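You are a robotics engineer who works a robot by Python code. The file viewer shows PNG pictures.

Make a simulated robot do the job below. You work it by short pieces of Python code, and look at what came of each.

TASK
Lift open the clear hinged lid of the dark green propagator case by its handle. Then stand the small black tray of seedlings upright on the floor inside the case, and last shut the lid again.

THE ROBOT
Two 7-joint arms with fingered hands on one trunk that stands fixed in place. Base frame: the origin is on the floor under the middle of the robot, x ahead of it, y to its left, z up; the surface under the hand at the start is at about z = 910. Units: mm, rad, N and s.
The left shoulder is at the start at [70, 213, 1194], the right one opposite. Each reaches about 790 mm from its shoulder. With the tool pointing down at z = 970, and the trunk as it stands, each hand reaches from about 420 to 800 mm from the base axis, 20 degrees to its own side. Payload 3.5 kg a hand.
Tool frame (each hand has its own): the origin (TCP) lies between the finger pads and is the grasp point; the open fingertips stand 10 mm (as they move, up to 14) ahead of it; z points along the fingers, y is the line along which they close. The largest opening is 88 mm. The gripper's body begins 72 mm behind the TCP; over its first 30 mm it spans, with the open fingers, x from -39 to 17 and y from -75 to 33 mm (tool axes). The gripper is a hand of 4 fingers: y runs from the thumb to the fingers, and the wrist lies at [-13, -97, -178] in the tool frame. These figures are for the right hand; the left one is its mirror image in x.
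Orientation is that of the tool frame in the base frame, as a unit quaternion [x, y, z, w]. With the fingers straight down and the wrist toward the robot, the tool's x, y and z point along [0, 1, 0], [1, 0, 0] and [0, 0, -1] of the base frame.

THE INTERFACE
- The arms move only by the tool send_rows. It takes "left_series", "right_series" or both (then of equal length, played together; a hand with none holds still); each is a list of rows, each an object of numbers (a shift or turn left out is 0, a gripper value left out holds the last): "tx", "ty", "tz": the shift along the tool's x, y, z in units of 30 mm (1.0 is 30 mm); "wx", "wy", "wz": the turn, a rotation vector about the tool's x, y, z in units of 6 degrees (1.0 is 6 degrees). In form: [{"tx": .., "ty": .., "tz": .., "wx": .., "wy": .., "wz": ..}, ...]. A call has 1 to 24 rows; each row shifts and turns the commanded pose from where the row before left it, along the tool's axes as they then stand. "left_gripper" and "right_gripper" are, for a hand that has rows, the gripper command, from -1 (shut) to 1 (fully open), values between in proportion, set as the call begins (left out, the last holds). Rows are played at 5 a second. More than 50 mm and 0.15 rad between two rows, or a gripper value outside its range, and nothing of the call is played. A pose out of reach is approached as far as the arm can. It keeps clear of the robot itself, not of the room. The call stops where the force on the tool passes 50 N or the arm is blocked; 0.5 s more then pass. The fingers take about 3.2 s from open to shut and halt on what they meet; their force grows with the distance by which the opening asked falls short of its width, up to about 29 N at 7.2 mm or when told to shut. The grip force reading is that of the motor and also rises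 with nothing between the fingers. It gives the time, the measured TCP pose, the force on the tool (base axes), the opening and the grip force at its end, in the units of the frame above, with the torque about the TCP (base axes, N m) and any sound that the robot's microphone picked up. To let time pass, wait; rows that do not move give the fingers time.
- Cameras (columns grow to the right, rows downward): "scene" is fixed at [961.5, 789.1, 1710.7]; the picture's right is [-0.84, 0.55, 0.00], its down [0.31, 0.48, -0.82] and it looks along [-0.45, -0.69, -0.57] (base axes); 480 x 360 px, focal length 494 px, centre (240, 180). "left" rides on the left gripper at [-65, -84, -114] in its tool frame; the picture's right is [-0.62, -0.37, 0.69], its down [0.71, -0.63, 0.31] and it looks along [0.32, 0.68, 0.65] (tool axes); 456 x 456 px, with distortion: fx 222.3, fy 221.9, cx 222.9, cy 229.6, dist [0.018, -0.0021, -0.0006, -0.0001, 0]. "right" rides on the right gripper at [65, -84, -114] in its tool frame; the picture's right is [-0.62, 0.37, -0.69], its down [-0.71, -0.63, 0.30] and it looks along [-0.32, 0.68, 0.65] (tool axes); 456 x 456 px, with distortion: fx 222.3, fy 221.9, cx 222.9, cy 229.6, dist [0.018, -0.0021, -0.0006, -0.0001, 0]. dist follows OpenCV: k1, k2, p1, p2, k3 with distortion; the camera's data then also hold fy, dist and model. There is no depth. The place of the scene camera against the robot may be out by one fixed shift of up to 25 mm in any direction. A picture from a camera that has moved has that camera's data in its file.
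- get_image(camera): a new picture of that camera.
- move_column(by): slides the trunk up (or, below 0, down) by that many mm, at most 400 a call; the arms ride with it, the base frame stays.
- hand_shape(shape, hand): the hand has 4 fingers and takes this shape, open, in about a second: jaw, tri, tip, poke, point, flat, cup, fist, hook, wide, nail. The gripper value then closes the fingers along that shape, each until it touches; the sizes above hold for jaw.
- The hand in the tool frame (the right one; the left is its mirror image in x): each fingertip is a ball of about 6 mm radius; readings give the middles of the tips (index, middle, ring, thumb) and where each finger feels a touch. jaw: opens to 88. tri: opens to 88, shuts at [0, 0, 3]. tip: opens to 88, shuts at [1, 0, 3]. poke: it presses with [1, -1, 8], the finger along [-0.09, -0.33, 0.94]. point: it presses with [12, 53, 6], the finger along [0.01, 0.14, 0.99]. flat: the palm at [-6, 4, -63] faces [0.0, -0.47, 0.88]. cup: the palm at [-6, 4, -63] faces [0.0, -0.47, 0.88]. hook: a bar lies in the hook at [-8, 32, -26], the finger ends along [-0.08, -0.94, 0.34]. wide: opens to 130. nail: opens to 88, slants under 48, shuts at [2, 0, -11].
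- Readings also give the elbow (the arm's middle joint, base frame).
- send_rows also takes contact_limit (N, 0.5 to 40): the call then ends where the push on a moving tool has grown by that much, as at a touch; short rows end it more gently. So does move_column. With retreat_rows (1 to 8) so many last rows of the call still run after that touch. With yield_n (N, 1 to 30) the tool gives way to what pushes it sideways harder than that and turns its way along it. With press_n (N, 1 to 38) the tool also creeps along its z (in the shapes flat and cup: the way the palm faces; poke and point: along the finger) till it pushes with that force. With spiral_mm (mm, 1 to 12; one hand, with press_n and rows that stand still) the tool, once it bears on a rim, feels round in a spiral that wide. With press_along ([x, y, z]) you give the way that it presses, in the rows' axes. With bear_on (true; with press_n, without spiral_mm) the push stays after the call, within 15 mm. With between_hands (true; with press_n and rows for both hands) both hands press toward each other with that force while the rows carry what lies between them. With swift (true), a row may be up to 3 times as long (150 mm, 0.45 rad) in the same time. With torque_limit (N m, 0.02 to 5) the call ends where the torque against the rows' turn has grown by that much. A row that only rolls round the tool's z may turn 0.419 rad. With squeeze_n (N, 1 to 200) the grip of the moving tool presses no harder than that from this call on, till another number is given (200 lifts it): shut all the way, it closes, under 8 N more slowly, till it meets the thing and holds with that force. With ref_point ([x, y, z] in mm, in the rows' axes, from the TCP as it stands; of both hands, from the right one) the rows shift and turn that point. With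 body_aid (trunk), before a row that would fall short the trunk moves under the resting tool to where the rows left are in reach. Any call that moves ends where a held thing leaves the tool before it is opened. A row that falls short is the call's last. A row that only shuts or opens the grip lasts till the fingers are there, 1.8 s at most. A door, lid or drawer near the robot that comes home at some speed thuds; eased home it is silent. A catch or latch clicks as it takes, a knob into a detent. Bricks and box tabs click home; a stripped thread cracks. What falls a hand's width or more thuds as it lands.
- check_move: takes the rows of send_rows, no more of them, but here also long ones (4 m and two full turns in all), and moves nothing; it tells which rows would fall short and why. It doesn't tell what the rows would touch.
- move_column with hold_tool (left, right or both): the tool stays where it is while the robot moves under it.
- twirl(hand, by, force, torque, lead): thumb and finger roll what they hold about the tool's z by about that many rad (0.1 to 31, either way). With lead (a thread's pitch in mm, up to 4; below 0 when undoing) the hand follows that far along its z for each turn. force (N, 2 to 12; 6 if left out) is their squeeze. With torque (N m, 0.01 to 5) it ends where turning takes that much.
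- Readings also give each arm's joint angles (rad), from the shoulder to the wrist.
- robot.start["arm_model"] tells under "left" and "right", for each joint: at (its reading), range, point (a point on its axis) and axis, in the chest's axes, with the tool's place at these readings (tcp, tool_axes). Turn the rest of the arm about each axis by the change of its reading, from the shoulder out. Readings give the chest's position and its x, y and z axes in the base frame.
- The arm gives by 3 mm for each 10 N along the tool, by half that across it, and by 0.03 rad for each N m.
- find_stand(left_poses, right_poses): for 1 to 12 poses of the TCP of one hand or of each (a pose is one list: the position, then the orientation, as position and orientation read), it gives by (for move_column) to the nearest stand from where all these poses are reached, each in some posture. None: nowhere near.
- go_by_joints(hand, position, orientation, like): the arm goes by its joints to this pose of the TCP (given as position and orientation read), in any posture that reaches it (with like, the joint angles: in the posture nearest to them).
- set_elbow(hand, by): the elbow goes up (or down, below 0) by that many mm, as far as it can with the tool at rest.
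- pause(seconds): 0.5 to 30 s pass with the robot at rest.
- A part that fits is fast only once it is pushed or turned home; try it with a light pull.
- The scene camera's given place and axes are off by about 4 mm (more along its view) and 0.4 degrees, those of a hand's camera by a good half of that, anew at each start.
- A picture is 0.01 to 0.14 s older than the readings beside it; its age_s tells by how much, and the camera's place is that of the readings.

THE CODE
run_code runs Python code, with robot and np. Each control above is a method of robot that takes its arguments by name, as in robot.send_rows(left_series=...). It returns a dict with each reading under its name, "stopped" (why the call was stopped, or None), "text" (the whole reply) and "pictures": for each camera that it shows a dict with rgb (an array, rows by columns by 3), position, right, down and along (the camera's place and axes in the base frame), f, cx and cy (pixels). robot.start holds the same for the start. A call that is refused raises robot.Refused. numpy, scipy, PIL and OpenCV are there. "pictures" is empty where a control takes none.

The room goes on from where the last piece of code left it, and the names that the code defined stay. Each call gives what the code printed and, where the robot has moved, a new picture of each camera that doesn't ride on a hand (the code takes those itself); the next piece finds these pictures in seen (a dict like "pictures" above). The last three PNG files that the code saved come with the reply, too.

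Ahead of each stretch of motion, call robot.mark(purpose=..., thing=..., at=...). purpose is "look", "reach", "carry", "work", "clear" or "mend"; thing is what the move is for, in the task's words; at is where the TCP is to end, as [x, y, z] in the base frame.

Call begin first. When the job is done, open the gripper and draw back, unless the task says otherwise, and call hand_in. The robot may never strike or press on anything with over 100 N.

Request:
begin()

```text
The code runs in /workdir/runs/start0.
t: 0.0
left_position: [446.6, 342.2, 1331.8]
left_orientation: [0.706, 0.708, -0.001, -0.001]
left_wrist_force: [1.2, -0.2, 0.9]
left_wrist_torque: [0.04, 0.02, -0.03]
left_finger_gap: 87.6
left_grasp_force: 0.1
left_shape: jaw
left_fingertips: [[-5.4, 49.4, 1.8], [9.0, 50.3, 3.1], [23.3, 49.8, -0.4], [1.0, -49.8, 0.9]]
left_joint angles: [2.957, -0.143, -0.965, 1.51, -1.143, -0.756, 0.267]
left_elbow: [142.1, 196.2, 1480.7]
right_position: [532.7, -72.9, 1373.9]
right_orientation: [0.707, 0.707, -0.001, 0.001]
right_wrist_force: [0.1, -0.3, 0.3]
right_wrist_torque: [0.02, 0.04, 0.0]
right_finger_gap: 87.8
right_grasp_force: 0.3
right_shape: jaw
right_fingertips: [[5.1, 48.7, 1.7], [-9.5, 49.9, 3.1], [-23.4, 50.2, 0.3], [0.5, -50.4, 1.0]]
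right_joint angles: [2.803, -0.113, 0.571, 0.951, 0.958, -1.063, -0.469]
right_elbow: [192.7, -163.2, 1460.7]
trunk travel left (down, up): [-757.0, 83.0]
chest position: [3.8, 0.0, 1194.2]
chest axes: [[1.0, 0.0004, -0.0024], [-0.0004, 1.0, -0.0008], [0.0024, 0.0008, 1.0]]
at 0 s; pictures: scene
```

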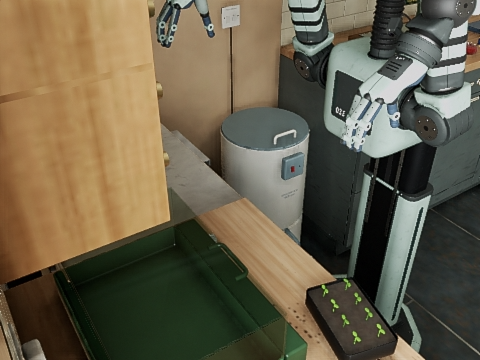

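```python
from PIL import Image
import json
print({k:(v if k not in('pictures',) else None) for k,v in robot.start.items()})
P={}
for c in ['scene','left','right']:
    r=robot.get_image(camera=c)
    p=r['pictures'][c]
    P[c]=p
    print(c,{k:v for k,v in p.items() if k!='rgb'})
    im=Image.fromarray(p['rgb']); im=im.resize((im.width*2,im.height*2),Image.LANCZOS); im.save(f'{c}0.png')
```

```text
{'stopped': None, 'text': 't: 0.0\nleft_position: [446.6, 342.2, 1331.8]\nleft_orientation: [0.706, 0.708, -0.001, -0.001]\nleft_wrist_force: [1.2, -0.2, 0.9]\nleft_wrist_torque: [0.04, 0.02, -0.03]\nleft_finger_gap: 87.6\nleft_grasp_force: 0.1\nleft_shape: jaw\nleft_fingertips: [[-5.4, 49.4, 1.8], [9.0, 50.3, 3.1], [23.3, 49.8, -0.4], [1.0, -49.8, 0.9]]\nleft_joint angles: [2.957, -0.143, -0.965, 1.51, -1.143, -0.756, 0.267]\nleft_elbow: [142.1, 196.2, 1480.7]\nright_position: [532.7, -72.9, 1373.9]\nright_orientation: [0.707, 0.707, -0.001, 0.001]\nright_wrist_force: [0.1, -0.3, 0.3]\nright_wrist_torque: [0.02, 0.04, 0.0]\nright_finger_gap: 87.8\nright_grasp_force: 0.3\nright_shape: jaw\nright_fingertips: [[5.1, 48.7, 1.7], [-9.5, 49.9, 3.1], [-23.4, 50.2, 0.3], [0.5, -50.4, 1.0]]\nright_joint angles: [2.803, -0.113, 0.571, 0.951, 0.958, -1.063, -0.469]\nright_elbow: [192.7, -163.2, 1460.7]\ntrunk travel left (down, up): [-757.0, 83.0]\nchest position: [3.8, 0.0, 1194.2]\nchest axes: [[1.0, 0.0004, -0.0024], [-0.0004, 1.0, -0.0008], [0.0024, 0.0008, 1.0]]', 't': 0.0, 'left_position': [446.6, 342.2, 1331.8], 'left_orientation': [0.706, 0.708, -0.001, -0.001], 'left_wrist_force': [1.2, -0.2, 0.9], 'left_wrist_torque': [0.04, 0.02, -0.03], 'left_finger_gap': 87.6, 'left_grasp_force': 0.1, 'left_shape': 'jaw', 'left_fingertips': [[-5.4, 49.4, 1.8], [9.0, 50.3, 3.1], [23.3, 49.8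, -0.4], [1.0, -49.8, 0.9]], 'left_joint angles': [2.957, -0.143, -0.965, 1.51, -1.143, -0.756, 0.267], 'left_elbow': [142.1, 196.2, 1480.7], 'right_position': [532.7, -72.9, 1373.9], 'right_orientation': [0.707, 0.707, -0.001, 0.001], 'right_wrist_force': [0.1, -0.3, 0.3], 'right_wrist_torque': [0.02, 0.04, 0.0], 'right_finger_gap': 87.8, 'right_grasp_force': 0.3, 'right_shape': 'jaw', 'right_fingertips': [[5.1, 48.7, 1.7], [-9.5, 49.9, 3.1], [-23.4, 50.2, 0.3], [0.5, -50.4, 1.0]], 'right_joint angles': [2.803, -0.113, 0.571, 0.951, 0.958, -1.063, -0.469], 'right_elbow': [192.7, -163.2, 1460.7], 'trunk travel left (down, up)': [-757.0, 83.0], 'chest position': [3.8, 0.0, 1194.2], 'chest axes': [[1.0, 0.0004, -0.0024], [-0.0004, 1.0, -0.0008], [0.0024, 0.0008, 1.0]], 'pictures': None, 'arm_model': {'left': {'at': [2.95606, -0.14242, -0.96447, 1.50936, -1.14337, -0.7559, 0.26651], 'range': [[-1.15192, 2.96706], [-0.40143, 2.56563], [-2.56563, 2.56563], [0.03491, 2.51327], [-1.46608, 1.46608], [-2.00713, 2.00713], [-3.00197, 3.00197]], 'point': [[67.1, 144.4, 0.4], [67.1, 211.9, 0.5], [83.0, 199.3, 86.7], [137.1, 193.3, 288.0], [272.3, 365.7, 331.9], [342.3, 352.7, 318.9], [375.5, 352.7, 275.1]], 'axis': [[0.0, -1.0, -0.0008], [-0.9833, -0.0001, 0.182], [-0.1802, 0.1427, -0.9732], [-0.7932, 0.564, 0.2296], [0.1441, -0.1924, 0.9707], [-0.2095, -0.9646, -0.1601], [-0.6048, -0.0008, 0.7964]], 'slides': [False, False, False, False, False, False, False], 'tcp': [439.8, 340.3, 141.5], 'tool_axes': [[-0.0003, 1.0, 0.0008], [1.0, 0.0003, 0.0038], [0.0038, 0.0008, -1.0]]}, 'right': {'at': [2.80317, -0.11362, 0.5709, 0.95068, 0.95766, -1.06308, -0.4688], 'range': [[-1.15192, 2.96706], [-0.40143, 2.56563], [-2.56563, 2.56563], [0.03491, 2.51327], [-1.46608, 1.46608], [-2.00713, 2.00713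], [-3.00197, 3.00197]], 'point': [[67.1, -146.4, 0.2], [67.1, -213.9, 0.2], [96.1, -203.9, 83.2], [186.1, -165.1, 267.3], [362.6, -60.1, 355.4], [428.8, -88.6, 361.5], [462.1, -88.6, 317.7]], 'axis': [[0.0, -1.0, -0.0008], [0.9441, 0.0003, -0.3297], [0.3275, 0.1126, 0.9381], [-0.5416, 0.8359, 0.0887], [0.1833, 0.2205, -0.958], [-0.3593, -0.8921, -0.274], [0.6051, 0.0008, -0.7961]], 'slides': [False, False, False, False, False, False, False], 'tcp': [526.4, -75.8, 184.1], 'tool_axes': [[-0.0004, 1.0, 0.0007], [1.0, 0.0004, 0.0041], [0.0041, 0.0007, -1.0]]}}}
scene {'position': array([ 961.5,  789.1, 1710.7]), 'right': array([-0.8366,  0.5478,  0.    ]), 'down': array([ 0.3136,  0.4789, -0.8199]), 'along': array([-0.4491, -0.686 , -0.5725]), 'f': 494.5, 'cx': 240.0, 'cy': 180.0, 'age_s': 0.049}
left {'position': array([ 363.7,  277.9, 1445.3]), 'right': array([-0.3678, -0.6208, -0.6923]), 'down': array([-0.6309,  0.7136, -0.3048]), 'along': array([ 0.6832,  0.3246, -0.6541]), 'f': 222.3, 'cx': 222.9, 'cy': 229.6, 'fy': 221.9, 'dist': array([ 0.018 , -0.0021, -0.0006, -0.0001,  0.    ]), 'model': 'radial', 'age_s': 0.039}
right {'position': array([ 449.9,   -9.4, 1488.4]), 'right': array([ 0.3692, -0.618 ,  0.694 ]), 'down': array([-0.6291, -0.7159, -0.3028]), 'along': array([ 0.684 , -0.3248, -0.6532]), 'f': 222.3, 'cx': 222.9, 'cy': 229.6, 'fy': 221.9, 'dist': array([ 0.018 , -0.0021, -0.0006, -0.0001,  0.    ]), 'model': 'radial', 'age_s': 0.028}
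at 0 s; pictures: scene0.png, left0.png, right0.png
```

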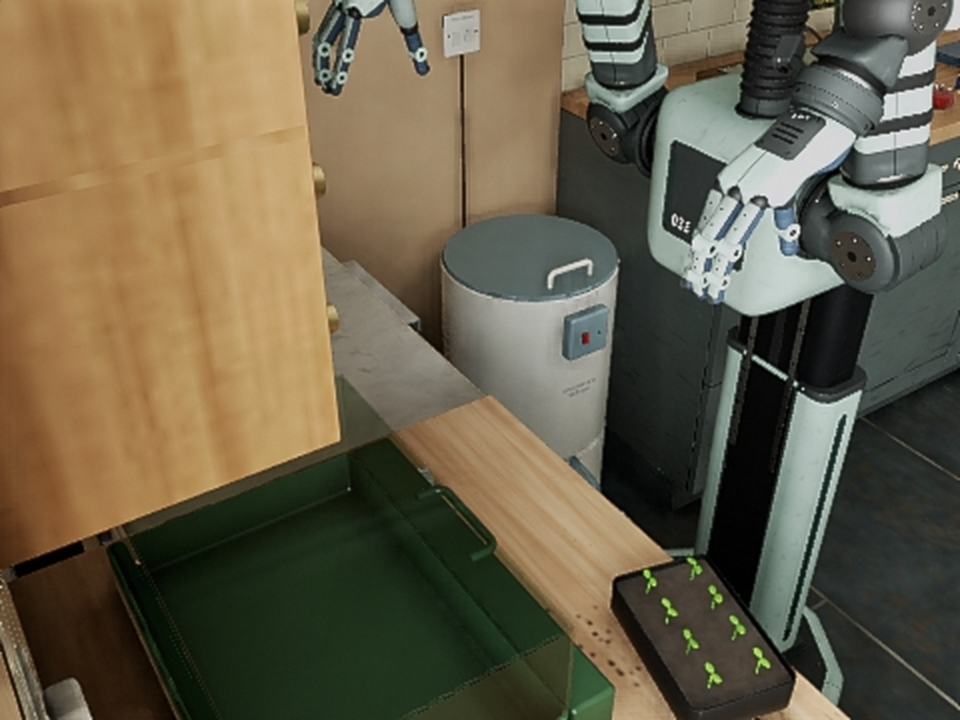

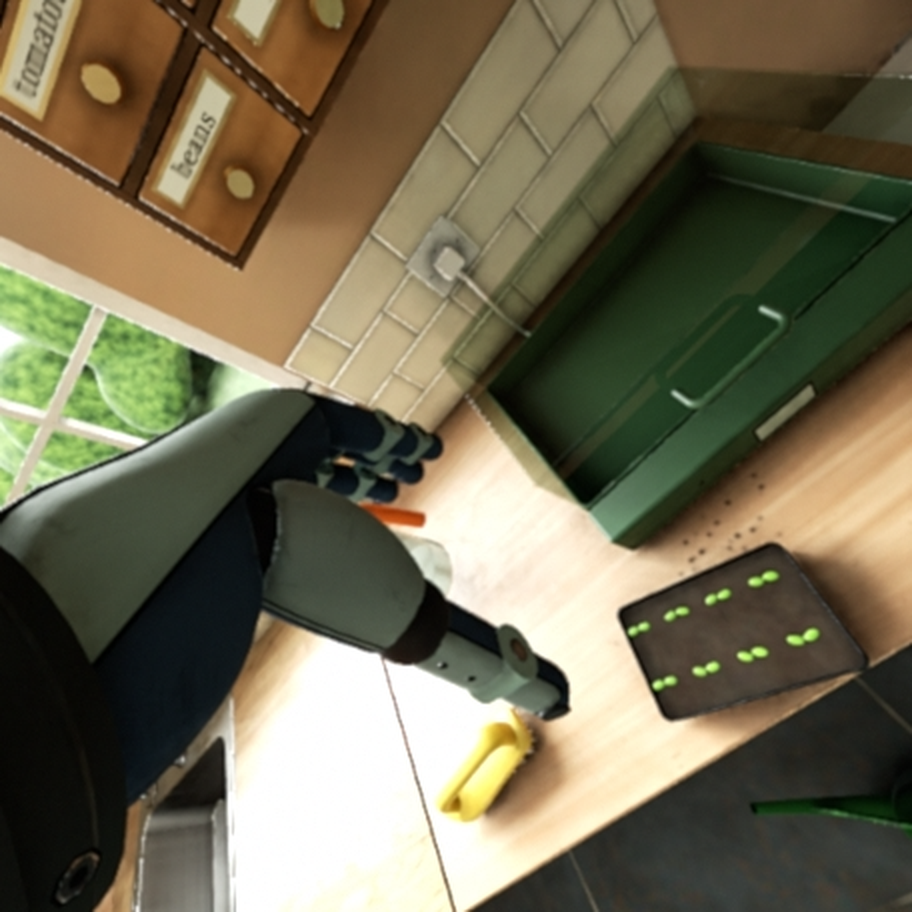

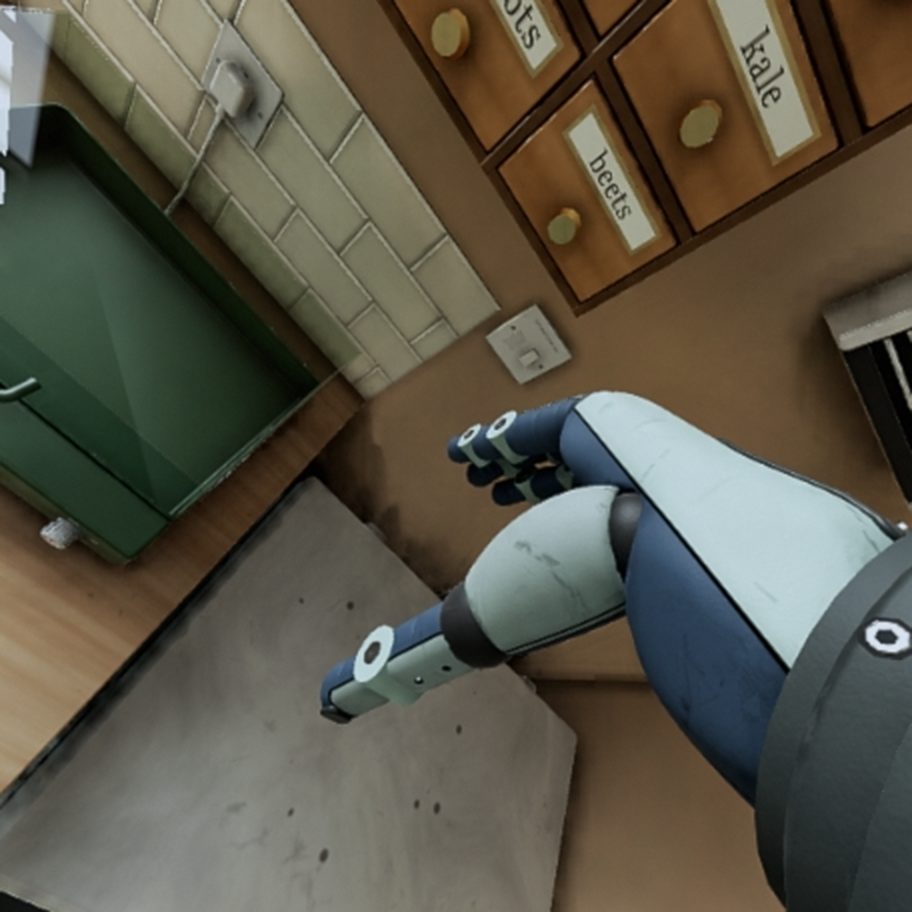

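```python
import cv2
from PIL import ImageDraw
from scipy.spatial.transform import Rotation as Rot
def KD(p):
    K=np.array([[p['f'],0,p['cx']],[0,p.get('fy',p['f']),p['cy']],[0,0,1.]])
    return K,np.array(p.get('dist',np.zeros(5)),float)
def ray(p,u,v):
    K,D=KD(p)
    x,y=cv2.undistortPoints(np.array([[[u,v]]],float),K,D)[0,0]
    d=p['right']*x+p['down']*y+p['along']
    return np.array(p['position'],float),d/np.linalg.norm(d)
def proj(p,X):
    X=np.atleast_2d(np.array(X,float))-p['position']
    c=np.stack([X@p['right'],X@p['down'],X@p['along']],1)
    K,D=KD(p)
    return cv2.projectPoints(c,np.zeros(3),np.zeros(3),K,D)[0][:,0]
def onz(p,u,v,z):
    o,d=ray(p,u,v); return o+d*(z-o[2])/d[2]
def tri(obs):
    A=np.zeros((3,3));b=np.zeros(3)
    for p,u,v in obs:
        o,d=ray(p,u,v);M=np.eye(3)-np.outer(d,d);A+=M;b+=M@o
    X=np.linalg.solve(A,b)
    return X.round(1),[round(float(np.linalg.norm(proj(p,X)[0]-[u,v])),1) for p,u,v in obs]
def crop(p,box,name,s=5,gamma=1.0,pts=None,lines=None,grid=20):
    a=(255*(p['rgb']/255.)**gamma).astype(np.uint8)
    im=Image.fromarray(a).crop(box); im=im.resize((im.width*s,im.height*s),Image.BICUBIC)
    d=ImageDraw.Draw(im)
    T=lambda u,v:((u-box[0]+.5)*s,(v-box[1]+.5)*s)
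    for u in range((box[0]//grid+1)*grid,box[2],grid):
        x=T(u,0)[0]; d.line([(x,0),(x,8)],fill='yellow'); d.text((x+2,8),str(u),fill='yellow')
    for v in range((box[1]//grid+1)*grid,box[3],grid):
        y=T(0,v)[1]; d.line([(0,y),(8,y)],fill='yellow'); d.text((10,y-4),str(v),fill='yellow')
    if pts is not None:
        for u,v in proj(p,pts):
            x,y=T(u,v); d.ellipse([x-3,y-3,x+3,y+3],outline='red')
    if lines is not None:
        for L in lines:
            L=np.array(L,float)
            for a_,b_ in zip(L[:-1],L[1:]):
                q=proj(p,np.linspace(a_,b_,12)); d.line([T(*k) for k in q],fill='red')
    im.save(name)
crop(P['scene'],(30,170,330,360),'a.png',4,0.6)
crop(P['left'],(210,20,456,290),'b.png',4,0.6)
crop(P['right'],(0,0,220,300),'c.png',4,0.6)
```

```text
at 0 s; pictures: a.png, b.png, c.png
```

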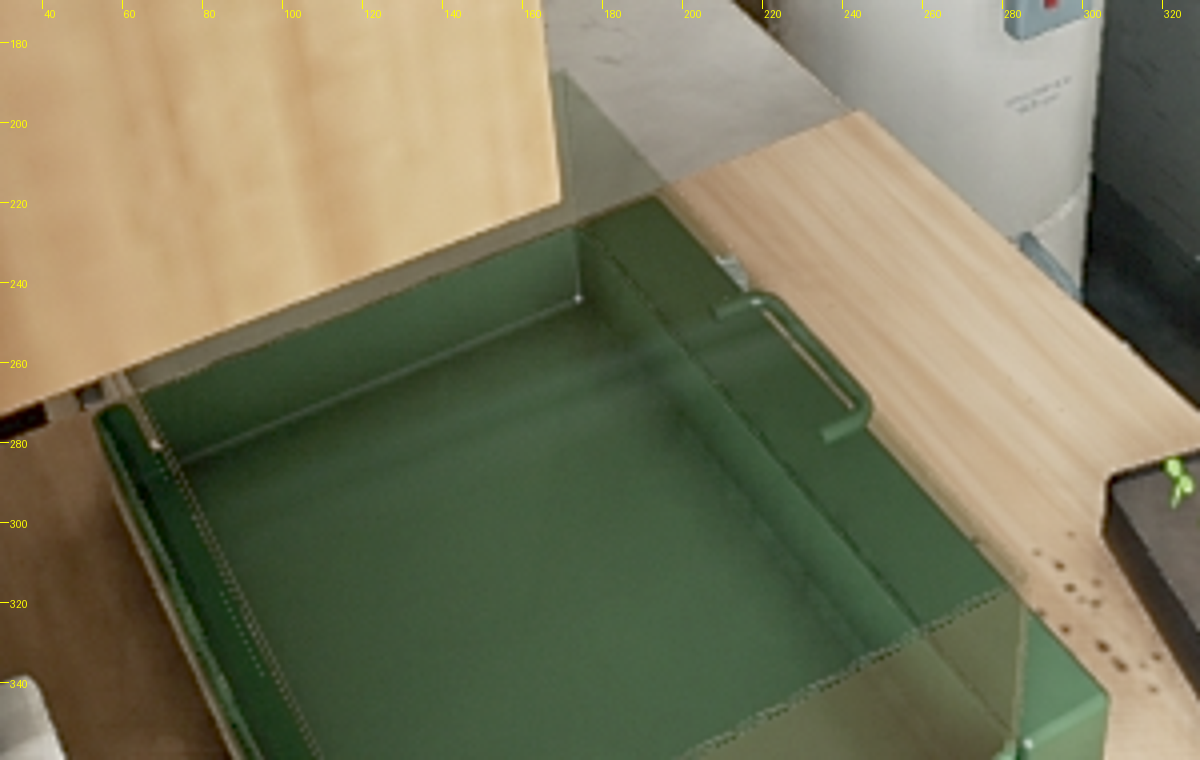

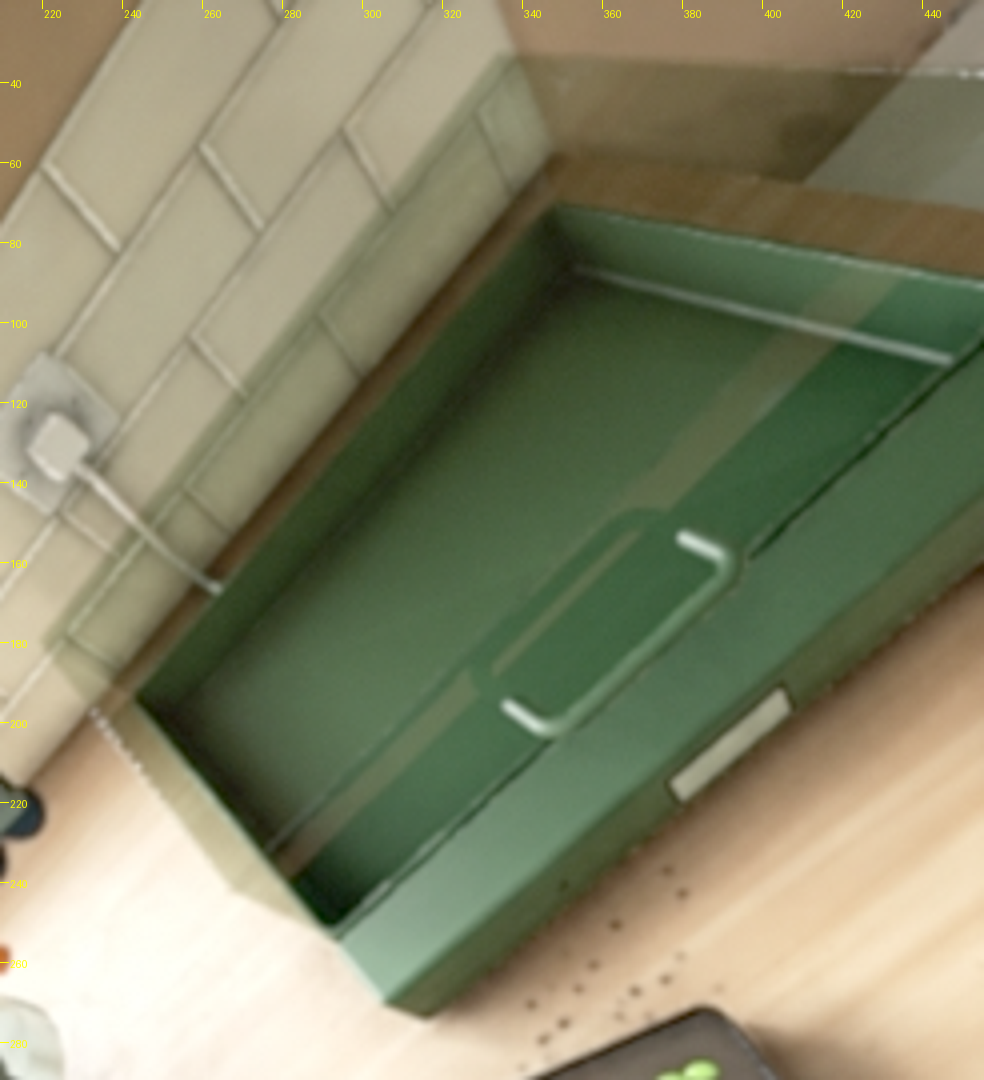

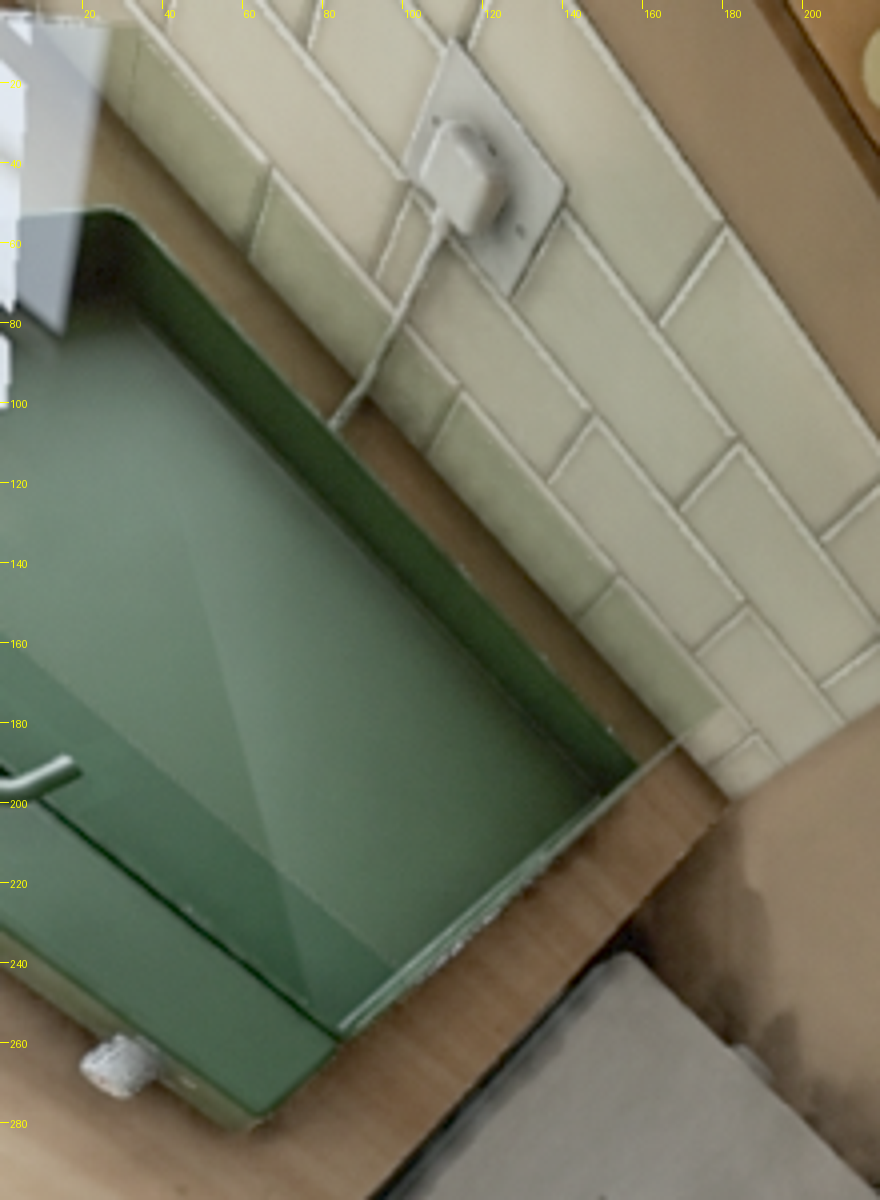

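```python
S,L,R=P['scene'],P['left'],P['right']
pts={
'h_rfoot':[(S,208.5,247.3),(L,380,154.5),(R,17.5,191.5)],
'h_rfootLR':[(L,380,154.5),(R,17.5,191.5)],
'h_lfoot':[(S,235.5,278),(L,335.5,196)],
'FL':[(S,306,343),(L,305.5,269.5)],
'FR':[(S,193.5,218.5),(R,63,278)],
'BR':[(L,348,70),(R,158.5,190.5)],
'BR3':[(L,348,70),(R,158.5,190.5),(S,54,272)],
'BL':[(L,243,193.5),(R,29,51)],
'lidFR':[(S,170,187),(R,98,241)],
'lidFL':[(S,285,315),(L,268,241)],
'lidBR':[(L,336,33),(R,180,175.5)],
'lidBL':[(L,220,181),(R,32,5)],
'plug':[(L,224,131),(R,114,44)],
'cord':[(L,264,167),(R,82.5,106.5)],
'lidFLbot':[(S,284,357),(L,294,254)],
'lidFRbot':[(S,174,226),(R,85,259.5)],
'counterBR':[(L,348,58),(R,181,199.5)],
}
for k,v in pts.items(): print(k,tri(v))
crop(S,(290,260,420,360),'a.png',8,0.6,grid=10)
crop(L,(295,255,450,375),'b.png',7,0.6,grid=10)
crop(L,(320,135,410,220),'c.png',10,0.6,grid=10)
```

```text
h_rfoot (array([ 616.3,  132.7, 1028.2]), [3.7, 4.5, 7.2])
h_rfootLR (array([ 628.5,  131. , 1009.8]), [1.6, 1.6])
h_lfoot (array([ 614.6,  239.4, 1036.8]), [1.6, 1.5])
FL (array([568.6, 389.7, 980.4]), [3.6, 2.8])
FR (array([565.7, -23. , 976.4]), [2.2, 3.5])
BR (array([891.3, -22.2, 975.9]), [0.3, 0.3])
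BR3 (array([886. , -20.5, 980.5]), [0.9, 0.7, 0.7])
BL (array([895.4, 385.3, 971.6]), [0.6, 0.8])
lidFR (array([ 616.2,  -14.8, 1091.2]), [0.6, 0.9])
lidFL (array([ 617.6,  386.6, 1083.5]), [3.1, 2.4])
lidBR (array([ 892.5,  -27.9, 1075.3]), [0.3, 0.3])
lidBL (array([ 893.7,  391. , 1072.8]), [0.4, 0.7])
plug (array([ 978.7,  281.1, 1108.8]), [0.6, 0.8])
cord (array([963.5, 282. , 908.1]), [2.5, 3.1])
lidFLbot (array([615.9, 388.4, 976.1]), [3.8, 2.7])
lidFRbot (array([615.6, -24.7, 975.9]), [2.3, 3.0])
counterBR (array([997.7, -95.7, 910. ]), [0.8, 0.6])
at 0 s; pictures: a.png, b.png, c.png
```

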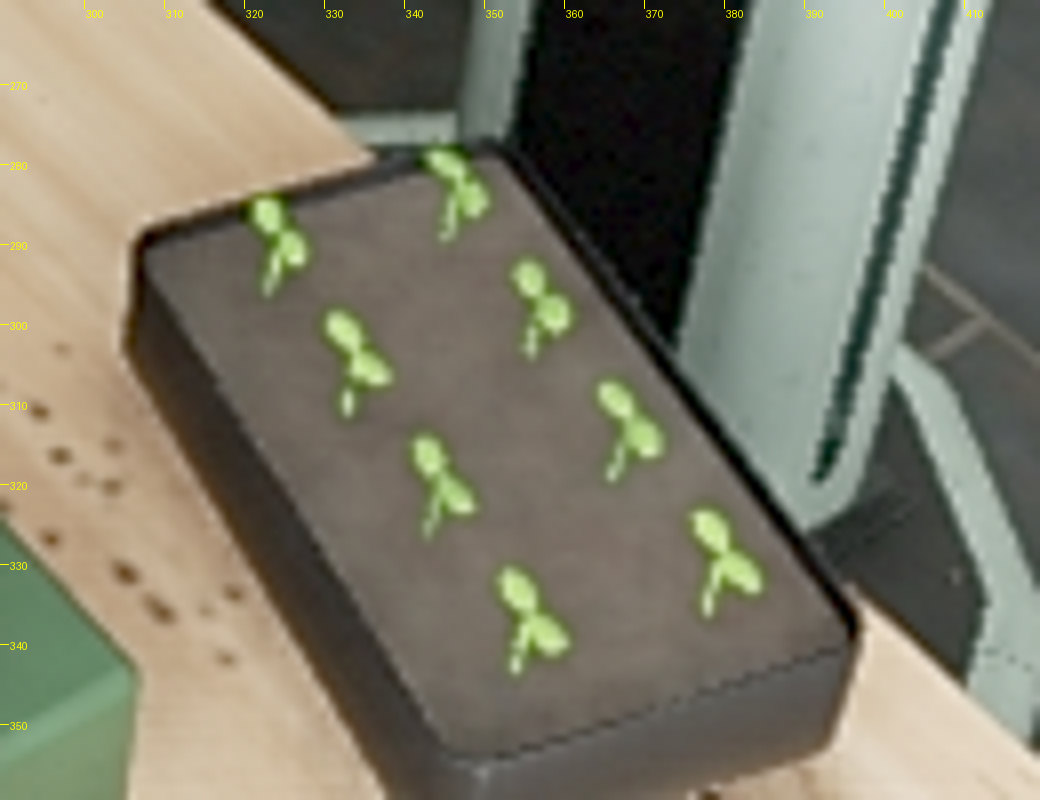

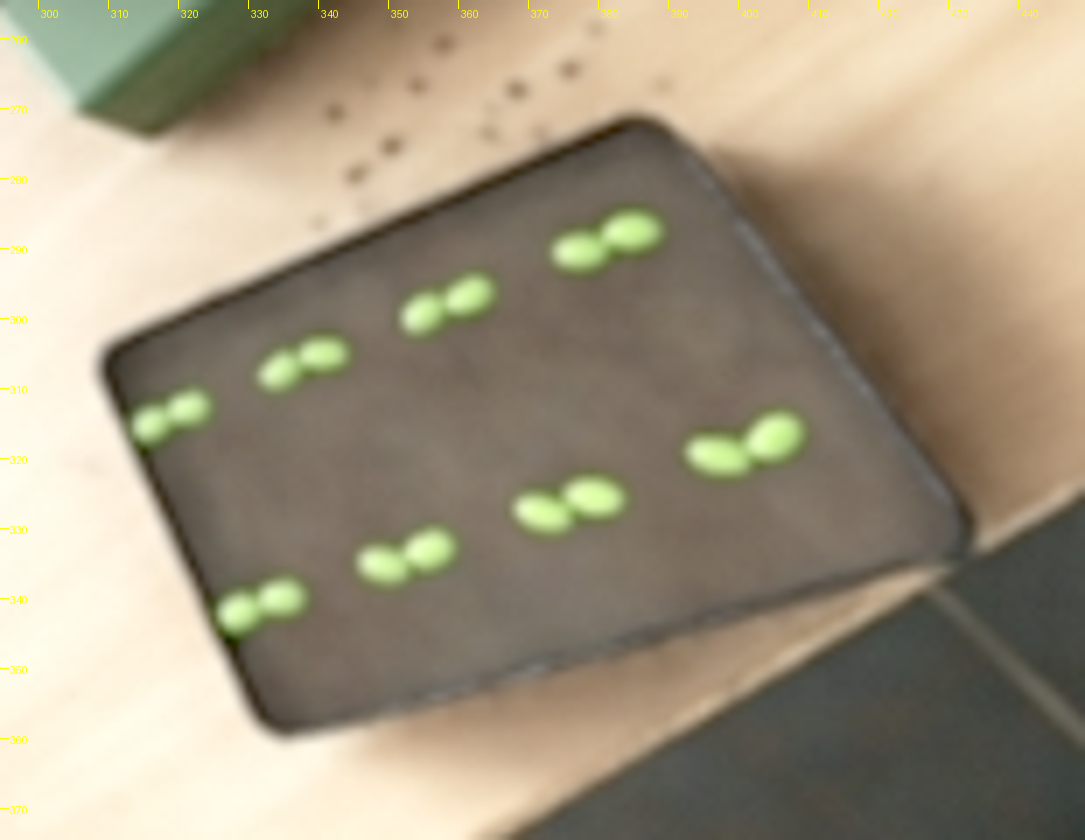

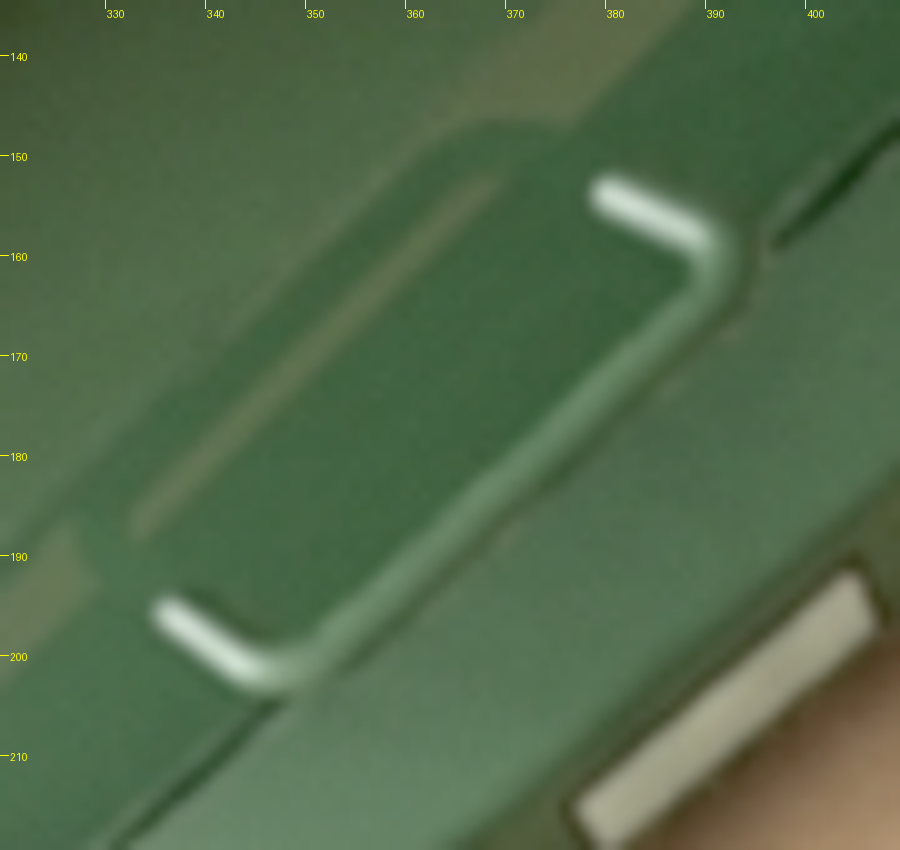

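```python
from scipy.optimize import least_squares
lv=[((323,286.3),(384.8,287.5)),((325.7,290.7),(377.2,290.2)),((332,300.5),(361.7,296.5)),((336,305.8),(354.8,299.2)),((343,316.2),(340.8,305)),((346.8,321.8),(334.5,307.3)),((354.2,333),(321.5,312.6)),((358,339),(316,315)),
((345,279.7),(405.2,316.8)),((348.5,284.4),(397,319.4)),((355.5,294.2),(379.3,325.4)),((358.7,298.7),(372,327.7)),((366.4,309.3),(356,333)),((370.2,314.4),(349.2,335)),((378.2,325.5),(334.8,339.8)),((382.3,331.3),(328.5,342))]
sd=[((305.2,331),(350.5,275.3)),((309.4,335.5),(345.3,279.3)),((294.3,310.8),(376,264.3)),((297,316.3),(368.3,267.3))]
O={}
for i,(a,b) in enumerate(lv): O[f'leaf{i}']=[('S',*a),('L',*b)]
for i,(a,b) in enumerate(sd): O[f'seed{i}']=[('S',*a),('L',*b)]
O.update({'t_BR':[('S',306.5,289),('L',387,269.5)],'t_FR':[('S',352,277),('L',435,333)],'t_FL':[('S',397.5,339),('L',333,361.5)],'t_BL':[('S',348,356.5),('L',307.7,304.5)]})
nm={id(S):'S',id(L):'L',id(R):'R'}
for k,v in pts.items():
    if k in('h_rfootLR','BR3','cord'): continue
    O[k]=[(nm[id(p)],u,w) for p,u,w in v]
O['h_rc']=[('S',221.5,242.5),('L',394.5,160.5)]
O['h_lc']=[('S',247.5,273.5),('L',346,204.5)]
def adj(p,x):
    q=dict(p); r=Rot.from_rotvec(x[3:]); q['position']=p['position']+x[:3]
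    for k in('right','down','along'): q[k]=r.apply(p[k])
    return q
keys=list(O)
C0={'S':S,'L':L,'R':R}
X0=np.array([tri([(C0[c],u,v) for c,u,v in O[k]])[0] for k in keys])
def res(x):
    C={c:adj(C0[c],x[6*i:6*i+6]) for i,c in enumerate('SLR')}
    X=x[18:].reshape(-1,3); r=[]
    for k,Xk in zip(keys,X):
        sg=0.4 if k[:4] in('leaf','seed') else 1.0
        for c,u,v in O[k]: r+=list((proj(C[c],Xk)[0]-[u,v])/sg)
        if k.startswith('seed') or k=='counterBR': r.append((Xk[2]-910.5)/3)
    r+=list(x[:3]/14)+list(x[3:6]/0.006)+list(x[6:9]/2.5)+list(x[9:12]/.004)+list(x[12:15]/2.5)+list(x[15:18]/.004)
    return np.array(r)
so=least_squares(res,np.r_[np.zeros(18),X0.ravel()],loss='soft_l1',x_scale='jac')
print(so.x[:18].reshape(3,6).round(4),so.cost)
S1,L1,R1=[adj(C0[c],so.x[6*i:6*i+6]) for i,c in enumerate('SLR')]
C1={'S':S1,'L':L1,'R':R1}
for k in keys: print(k,tri([(C1[c],u,v) for c,u,v in O[k]]))
print('cup L-bottom-front',tri([(S1,169.5,220),(L1,121,134)]))
print('knob',tri([(S1,166.5,159),(L1,119.5,91.5)]))
```

```text
[[ 1.03966e+01 -8.31730e+00 -1.06730e+01  6.00000e-04 -1.30000e-03
  -6.00000e-04]
 [-7.79200e-01 -8.22300e-01 -5.44000e-02 -6.00000e-04  6.00000e-04
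   3.00000e-04]
 [ 4.86700e-01  1.10300e+00  8.00200e-01  1.70000e-03 -2.00000e-04
   1.00000e-04]] 10.882510458349152
leaf0 (array([461.5, 300.7, 966.1]), [0.1, 0.1])
leaf1 (array([464.9, 312.6, 966.4]), [0.0, 0.0])
leaf2 (array([471.4, 338.9, 967. ]), [0.3, 0.3])
leaf3 (array([474.1, 352. , 966.6]), [0.2, 0.1])
leaf4 (array([480.3, 378.3, 967.3]), [0.0, 0.1])
leaf5 (array([483.4, 391. , 966.9]), [0.3, 0.2])
leaf6 (array([489.9, 417.4, 967.8]), [0.0, 0.0])
leaf7 (array([492.7, 430. , 966.8]), [0.0, 0.0])
leaf8 (array([413.1, 312.1, 966.7]), [0.1, 0.1])
leaf9 (array([415.8, 324.4, 965.9]), [0.2, 0.2])
leaf10 (array([422.2, 351.3, 966.3]), [0.1, 0.1])
leaf11 (array([425.1, 363. , 966.3]), [0.1, 0.1])
leaf12 (array([431.6, 390.1, 966.5]), [0.1, 0.2])
leaf13 (array([434.5, 402.3, 966.4]), [0.1, 0.1])
leaf14 (array([441. , 428.9, 966.9]), [0.1, 0.1])
leaf15 (array([443.9, 441.7, 966.2]), [0.0, 0.1])
seed0 (array([528.1, 333. , 910. ]), [0.1, 0.1])
seed1 (array([528.3, 346.4, 910.8]), [0.1, 0.1])
seed2 (array([514.7, 282.1, 909.7]), [0.1, 0.1])
seed3 (array([519. , 296.3, 910.1]), [0.1, 0.1])
t_BR (array([484.3, 277.1, 951.2]), [0.8, 0.8])
t_FR (array([379.4, 300.7, 945.3]), [0.0, 0.1])
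t_FL (array([419.2, 461.7, 948.4]), [1.1, 1.1])
t_BL (array([522.8, 437.7, 949.2]), [0.8, 0.6])
h_rfoot (array([ 623.3,  131.4, 1019.9]), [0.7, 1.9, 1.6])
h_lfoot (array([ 623.8,  234.4, 1024. ]), [0.2, 0.3])
FL (array([576.4, 386.9, 968.9]), [0.2, 0.1])
FR (array([573.6, -24.6, 966.2]), [0.2, 0.3])
BR (array([887.4, -20.5, 980. ]), [0.2, 0.2])
BL (array([892.1, 384.2, 975.3]), [0.1, 0.1])
lidFR (array([ 625.4,  -15.7, 1081.3]), [1.5, 2.2])
lidFL (array([ 627. ,  384.6, 1073.7]), [0.2, 0.1])
lidBR (array([ 888.7,  -26.3, 1078.6]), [0.9, 0.8])
lidBL (array([ 890.8,  390. , 1075.5]), [0.1, 0.2])
plug (array([ 975.3,  280.7, 1111.3]), [0.1, 0.1])
lidFLbot (array([624.3, 385.7, 965. ]), [0.6, 0.4])
lidFRbot (array([624.1, -26. , 966. ]), [0.1, 0.0])
counterBR (array([992.7, -93.3, 914.9]), [0.3, 0.3])
h_rc (array([ 594. ,  134.2, 1022.4]), [0.3, 0.3])
h_lc (array([ 597. ,  234.9, 1020.9]), [0.4, 0.4])
cup L-bottom-front (array([ 811. ,  397.8, 1361.6]), [0.3, 0.2])
knob (array([ 780.6,  334.9, 1395.1]), [0.1, 0.1])
at 0 s; pictures: none, as the robot has not moved
```

```python
from scipy.spatial.transform import Slerp
st=dict(robot.start)
def upd(r,show=True):
    st.update({k:v for k,v in r.items() if k!='pictures'})
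    if show: print({k:r.get(k) for k in('stopped','t','left_position','left_orientation','left_wrist_force','left_wrist_torque','left_finger_gap','left_grasp_force','left_joint angles','left_elbow')})
    return r
def cur(h='left'): return np.array(st[h+'_position'],float),Rot.from_quat(st[h+'_orientation'])
def Rp(phi,yaw=0):
    f=np.radians(phi)
    M=np.array([[0,1,0],[np.sin(f),0,np.cos(f)],[np.cos(f),0,-np.sin(f)]]).T
    return Rot.from_euler('z',yaw,degrees=True)*Rot.from_matrix(M)
def rows_of(poses,start=None,h='left'):
    p,r=start if start is not None else cur(h); out=[]
    for q,s in poses:
        t=r.inv().apply(np.array(q)-p)/30; w=(r.inv()*s).as_rotvec()/np.radians(6)
        out.append(dict(zip(('tx','ty','tz','wx','wy','wz'),[float(a) for a in np.r_[t,w]]))); p,r=np.array(q,float),s
    return out
AM=robot.start['arm_model']
def fk(q,h='left',chest=(3.8,0,1194.2)):
    m=AM[h]; Rm=np.eye(3); t=np.zeros(3); J=[]
    for i in range(7):
        p=np.array(m['point'][i]); a=np.array(m['axis'][i]); J.append(Rm@p+t+chest)
        Ri=Rot.from_rotvec(a/np.linalg.norm(a)*(q[i]-m['at'][i])).as_matrix()
        t=Rm@(p-Ri@p)+t; Rm=Rm@Ri
    return Rm@np.array(m['tcp'])+t+chest,Rot.from_matrix(Rm@np.array(m['tool_axes']).T),np.array(J)
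def ik(p,r,q0,h='left',chest=(3.8,0,1194.2),w=0.5):
    lo,hi=np.array(AM[h]['range']).T
    def f(q):
        a,b,_=fk(q,h,chest); return np.r_[a-p,(b*r.inv()).as_rotvec()*200,w*(q-q0)]
    s=least_squares(f,np.clip(q0,lo+1e-3,hi-1e-3),bounds=(lo,hi))
    return s.x,np.linalg.norm(s.fun[:6])
H=np.array([889,176,972.]); B=np.array([598,176,1022.])
def bar(th): return H+Rot.from_euler('y',th,degrees=True).apply(B-H)
for th,phi in[(0,40),(30,33),(50,28),(60,25),(65,25),(68,24),(72,24),(75,24)]:
    r=Rp(phi); p=bar(th)+r.apply([0,0,5])
    print(th,p.round(),robot.find_stand(left_poses=[list(map(float,np.r_[p,r.as_quat()]))])['text'])
p0,r0=cur()
pre=B+Rp(40).apply([0,0,-55])
sl=Slerp([0,1],Rot.concatenate([r0,Rp(40)]))
poses=[(p0+(pre-p0)*s,sl(s)) for s in np.linspace(0,1,11)[1:]]
poses+=[(bar(th)+Rp(40-th*.23).apply([0,0,5]),Rp(40-th*.23)) for th in range(0,70,6)]
print(robot.check_move(left_series=rows_of(poses))['text'])
q=np.array(st['left_joint angles'])
for p,r in poses:
    q,e=ik(p,r,q); print(p.round(),q.round(2),round(e,1),fk(q)[2][[3,5]].round().tolist())
```

```text
0 [ 602.  176. 1019.] by: 0.0
30 [ 666.  176. 1158.] by: 0.0
50 [ 745.  176. 1225.] by: 0.0
60 [ 791.  176. 1247.] by: 0.0
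65 [ 816.  176. 1255.] by: 0.0
68 [ 831.  176. 1259.] by: 0.0
72 [ 851.  176. 1262.] by: None
75 [ 867.  176. 1264.] by: None
left hand would fall short: row 3, 4, 5, 6, 7, 8, 9, 10, 11, 12, 13, 14, 15, 16, 17, 18, 19 (row 3: the arm would meet the robot's body; short by 31.0 mm and 0.087 rad; another posture of the arm reaches the last pose; with body_aid the robot looks for a place from which the rows are in reach)
left fingertips at the last pose, as now bent (base frame): [[841.0, 169.0, 1302.0], [842.0, 183.0, 1303.0], [840.0, 197.0, 1304.0], [799.0, 174.0, 1213.0]]
[ 458.  326. 1304.] [ 2.93 -0.25 -0.99  1.71 -1.08 -0.55  0.16] 0.0 [[147.0, 163.0, 1477.0], [346.0, 338.0, 1473.0]]
[ 468.  309. 1277.] [ 2.91 -0.33 -0.97  1.88 -1.04 -0.35  0.08] 0.0 [[151.0, 138.0, 1470.0], [343.0, 321.0, 1435.0]]
[ 479.  292. 1249.] [ 2.89 -0.4  -0.94  2.03 -1.   -0.15  0.02] 0.0 [[157.0, 119.0, 1463.0], [340.0, 305.0, 1396.0]]
[ 490.  276. 1222.] [ 2.91 -0.4  -0.81  2.16 -0.88  0.04 -0.04] 0.0 [[153.0, 116.0, 1463.0], [339.0, 288.0, 1356.0]]
[ 501.  259. 1195.] [ 2.89 -0.4  -0.7   2.26 -0.81  0.27 -0.08] 0.0 [[161.0, 114.0, 1459.0], [339.0, 271.0, 1315.0]]
[ 512.  242. 1167.] [ 2.83 -0.4  -0.61  2.33 -0.75  0.51 -0.09] 0.0 [[179.0, 112.0, 1452.0], [340.0, 255.0, 1273.0]]
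[ 523.  226. 1140.] [ 2.74 -0.4  -0.5   2.37 -0.67  0.76 -0.06] 0.0 [[202.0, 109.0, 1440.0], [342.0, 238.0, 1230.0]]
[ 534.  209. 1112.] [ 2.64 -0.4  -0.36  2.37 -0.47  1.01  0.08] 0.0 [[227.0, 106.0, 1423.0], [346.0, 222.0, 1186.0]]
[ 545.  193. 1085.] [ 2.54 -0.03  0.08  2.33  0.25  1.21  0.23] 0.0 [[261.0, 199.0, 1422.0], [351.0, 205.0, 1142.0]]
[ 556.  176. 1057.] [ 2.32  0.25  0.3   2.26  0.31  1.42 -0.07] 0.0 [[301.0, 276.0, 1371.0], [357.0, 189.0, 1097.0]]
[ 602.  176. 1019.] [2.18 0.09 0.18 2.03 0.21 1.36 0.01] 0.0 [[329.0, 232.0, 1340.0], [403.0, 189.0, 1059.0]]
[ 609.  176. 1049.] [2.26 0.09 0.19 2.04 0.21 1.32 0.01] 0.0 [[316.0, 233.0, 1360.0], [409.0, 189.0, 1084.0]]
[ 619.  176. 1078.] [2.33 0.09 0.18 2.03 0.21 1.26 0.01] 0.0 [[304.0, 232.0, 1376.0], [419.0, 189.0, 1109.0]]
[ 632.  176. 1107.] [2.38 0.08 0.17 2.   0.19 1.2  0.  ] 0.0 [[294.0, 229.0, 1389.0], [431.0, 189.0, 1132.0]]
[ 648.  176. 1133.] [ 2.42  0.06  0.16  1.95  0.17  1.13 -0.  ] 0.0 [[286.0, 226.0, 1398.0], [446.0, 189.0, 1154.0]]
[ 666.  176. 1158.] [ 2.44  0.05  0.14  1.88  0.14  1.06 -0.01] 0.0 [[282.0, 223.0, 1403.0], [464.0, 189.0, 1174.0]]
[ 687.  176. 1181.] [ 2.44  0.04  0.13  1.78  0.12  1.   -0.02] 0.0 [[282.0, 220.0, 1403.0], [485.0, 189.0, 1192.0]]
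[ 711.  176. 1201.] [ 2.43  0.03  0.12  1.67  0.1   0.93 -0.03] 0.0 [[286.0, 218.0, 1399.0], [508.0, 189.0, 1208.0]]
[ 736.  176. 1219.] [ 2.39  0.02  0.12  1.54  0.08  0.86 -0.04] 0.0 [[294.0, 215.0, 1391.0], [533.0, 189.0, 1221.0]]
[ 763.  176. 1234.] [ 2.33  0.02  0.11  1.38  0.07  0.78 -0.05] 0.0 [[305.0, 213.0, 1377.0], [560.0, 189.0, 1231.0]]
[ 791.  176. 1247.] [ 2.24  0.01  0.1   1.19  0.06  0.7  -0.06] 0.0 [[319.0, 211.0, 1357.0], [589.0, 189.0, 1238.0]]
[ 821.  176. 1256.] [ 2.13 -0.    0.1   0.95  0.05  0.6  -0.06] 0.0 [[336.0, 208.0, 1327.0], [619.0, 189.0, 1243.0]]
at 0 s; pictures: scene
```

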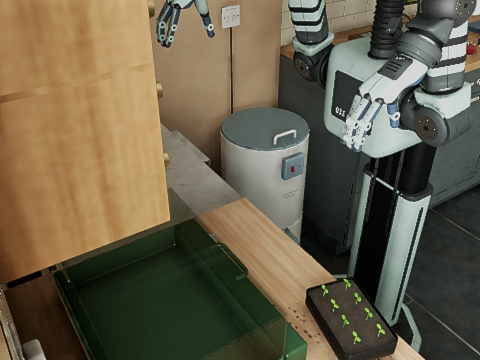

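```python
def bez(P,s):
    P=[np.array(a,float) for a in P]
    while len(P)>1: P=[a+(b-a)*s for a,b in zip(P[:-1],P[1:])]
    return P[0]
def ease(n,k=0.6):
    s=np.linspace(0,1,n+1)[1:]; return (1-k)*s+k*(3*s**2-2*s**3)
def path(ctrl,r0,r1,n,k=0.6,rp=1.0):
    ss=np.linspace(0,1,200); Q=np.array([bez(ctrl,s) for s in ss]); d=np.r_[0,np.cumsum(np.linalg.norm(np.diff(Q,axis=0),axis=1))]
    d=d/d[-1] if d[-1]>0 else ss
    sl=Slerp([0,1],Rot.concatenate([r0,r1]))
    return [(bez(ctrl,np.interp(s,d,ss)),sl(min(1,s**rp))) for s in ease(n,k)]
arc=[(bar(th)+Rp(40-th*.23).apply([0,0,5]),Rp(40-th*.23)) for th in range(0,70,6)]
for name,c in [('a',[[520,342,1150]]),('b',[[560,340,1250],[540,300,1100]]),('c',[[540,380,1250],[520,330,1090]]),('d',[[580,300,1250]])]:
    poses=path([p0,*c,pre],r0,Rp(40),12)
    print(name,robot.check_move(left_series=rows_of(poses+arc))['text'])
```

```text
a every row is in reach
left fingertips at the last pose, as now bent (base frame): [[841.0, 169.0, 1302.0], [842.0, 183.0, 1302.0], [840.0, 197.0, 1304.0], [799.0, 174.0, 1212.0]]
b every row is in reach
left fingertips at the last pose, as now bent (base frame): [[841.0, 169.0, 1302.0], [842.0, 183.0, 1303.0], [840.0, 197.0, 1304.0], [799.0, 174.0, 1213.0]]
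c every row is in reach
left fingertips at the last pose, as now bent (base frame): [[841.0, 169.0, 1302.0], [842.0, 183.0, 1303.0], [840.0, 197.0, 1304.0], [799.0, 174.0, 1213.0]]
d left hand would fall short: row 5 (row 5: the arm would meet the robot's body; short by 26.0 mm and 0.052 rad; another posture of the arm reaches the last pose; with body_aid the robot looks for a place from which the rows are in reach)
left fingertips at the last pose, as now bent (base frame): [[841.0, 169.0, 1302.0], [843.0, 183.0, 1302.0], [840.0, 197.0, 1304.0], [799.0, 174.0, 1212.0]]
at 0 s; pictures: scene
```

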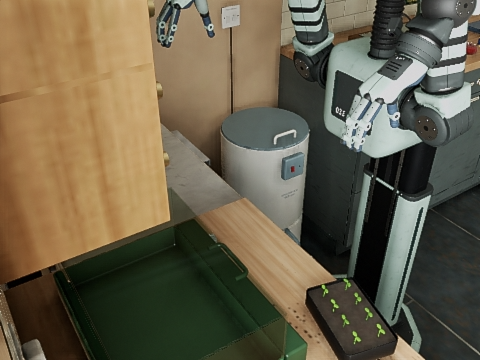

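```python
poses=path([p0,[520,342,1150],pre],r0,Rp(40),14)
robot.mark(purpose='reach',thing='handle of the clear hinged lid',at=[float(a) for a in pre])
r=upd(robot.send_rows(left_series=rows_of(poses),left_gripper=-0.25))
print(r['text'])
L2=robot.get_image(camera='left')['pictures']['left']
hl=[[[624,132,1022],[598,132,1022],[598,234,1022],[624,234,1022]]]
crop(L2,(0,0,456,456),'a.png',2,0.7,lines=hl)
```

```text
{'stopped': None, 't': 3.9, 'left_position': [555.8, 175.8, 1056.7], 'left_orientation': [0.641, 0.64, 0.297, 0.3], 'left_wrist_force': [-0.1, 0.3, 0.0], 'left_wrist_torque': [0.02, -0.01, 0.01], 'left_finger_gap': 34.2, 'left_grasp_force': 0.0, 'left_joint angles': [2.337, 0.244, 0.262, 2.272, 0.178, 1.428, -0.176], 'left_elbow': [296.0, 277.1, 1373.5]}
t: 3.9
left_position: [555.8, 175.8, 1056.7]
left_orientation: [0.641, 0.64, 0.297, 0.3]
left_wrist_force: [-0.1, 0.3, 0.0]
left_wrist_torque: [0.02, -0.01, 0.01]
left_finger_gap: 34.2
left_grasp_force: 0.0
left_shape: jaw
left_fingertips: [[-4.5, 22.9, 3.5], [9.1, 23.4, 3.1], [22.9, 23.0, 0.1], [0.0, -23.7, 1.6]]
left_joint angles: [2.337, 0.244, 0.262, 2.272, 0.178, 1.428, -0.176]
left_elbow: [296.0, 277.1, 1373.5]
right_position: [533.1, -73.2, 1373.7]
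right_orientation: [0.707, 0.707, -0.001, 0.0]
right_wrist_force: [0.6, -0.2, -0.5]
right_wrist_torque: [0.01, -0.01, -0.01]
right_finger_gap: 87.8
right_grasp_force: 0.1
right_shape: jaw
right_fingertips: [[5.1, 48.7, 1.7], [-9.5, 49.9, 3.1], [-23.4, 50.2, 0.3], [0.5, -50.4, 1.0]]
right_joint angles: [2.805, -0.112, 0.572, 0.955, 0.958, -1.061, -0.469]
right_elbow: [191.7, -164.0, 1461.9]
left joints allow a turn about the tool's z of: [0.0, -1.047]
trunk travel left (down, up): [-757.0, 83.0]
chest position: [2.2, 0.9, 1194.5]
chest axes: [[1.0, 0.0, -0.0032], [0.0, 1.0, -0.0006], [0.0032, 0.0006, 1.0]]
at 4 s; pictures: scene, a.png
```

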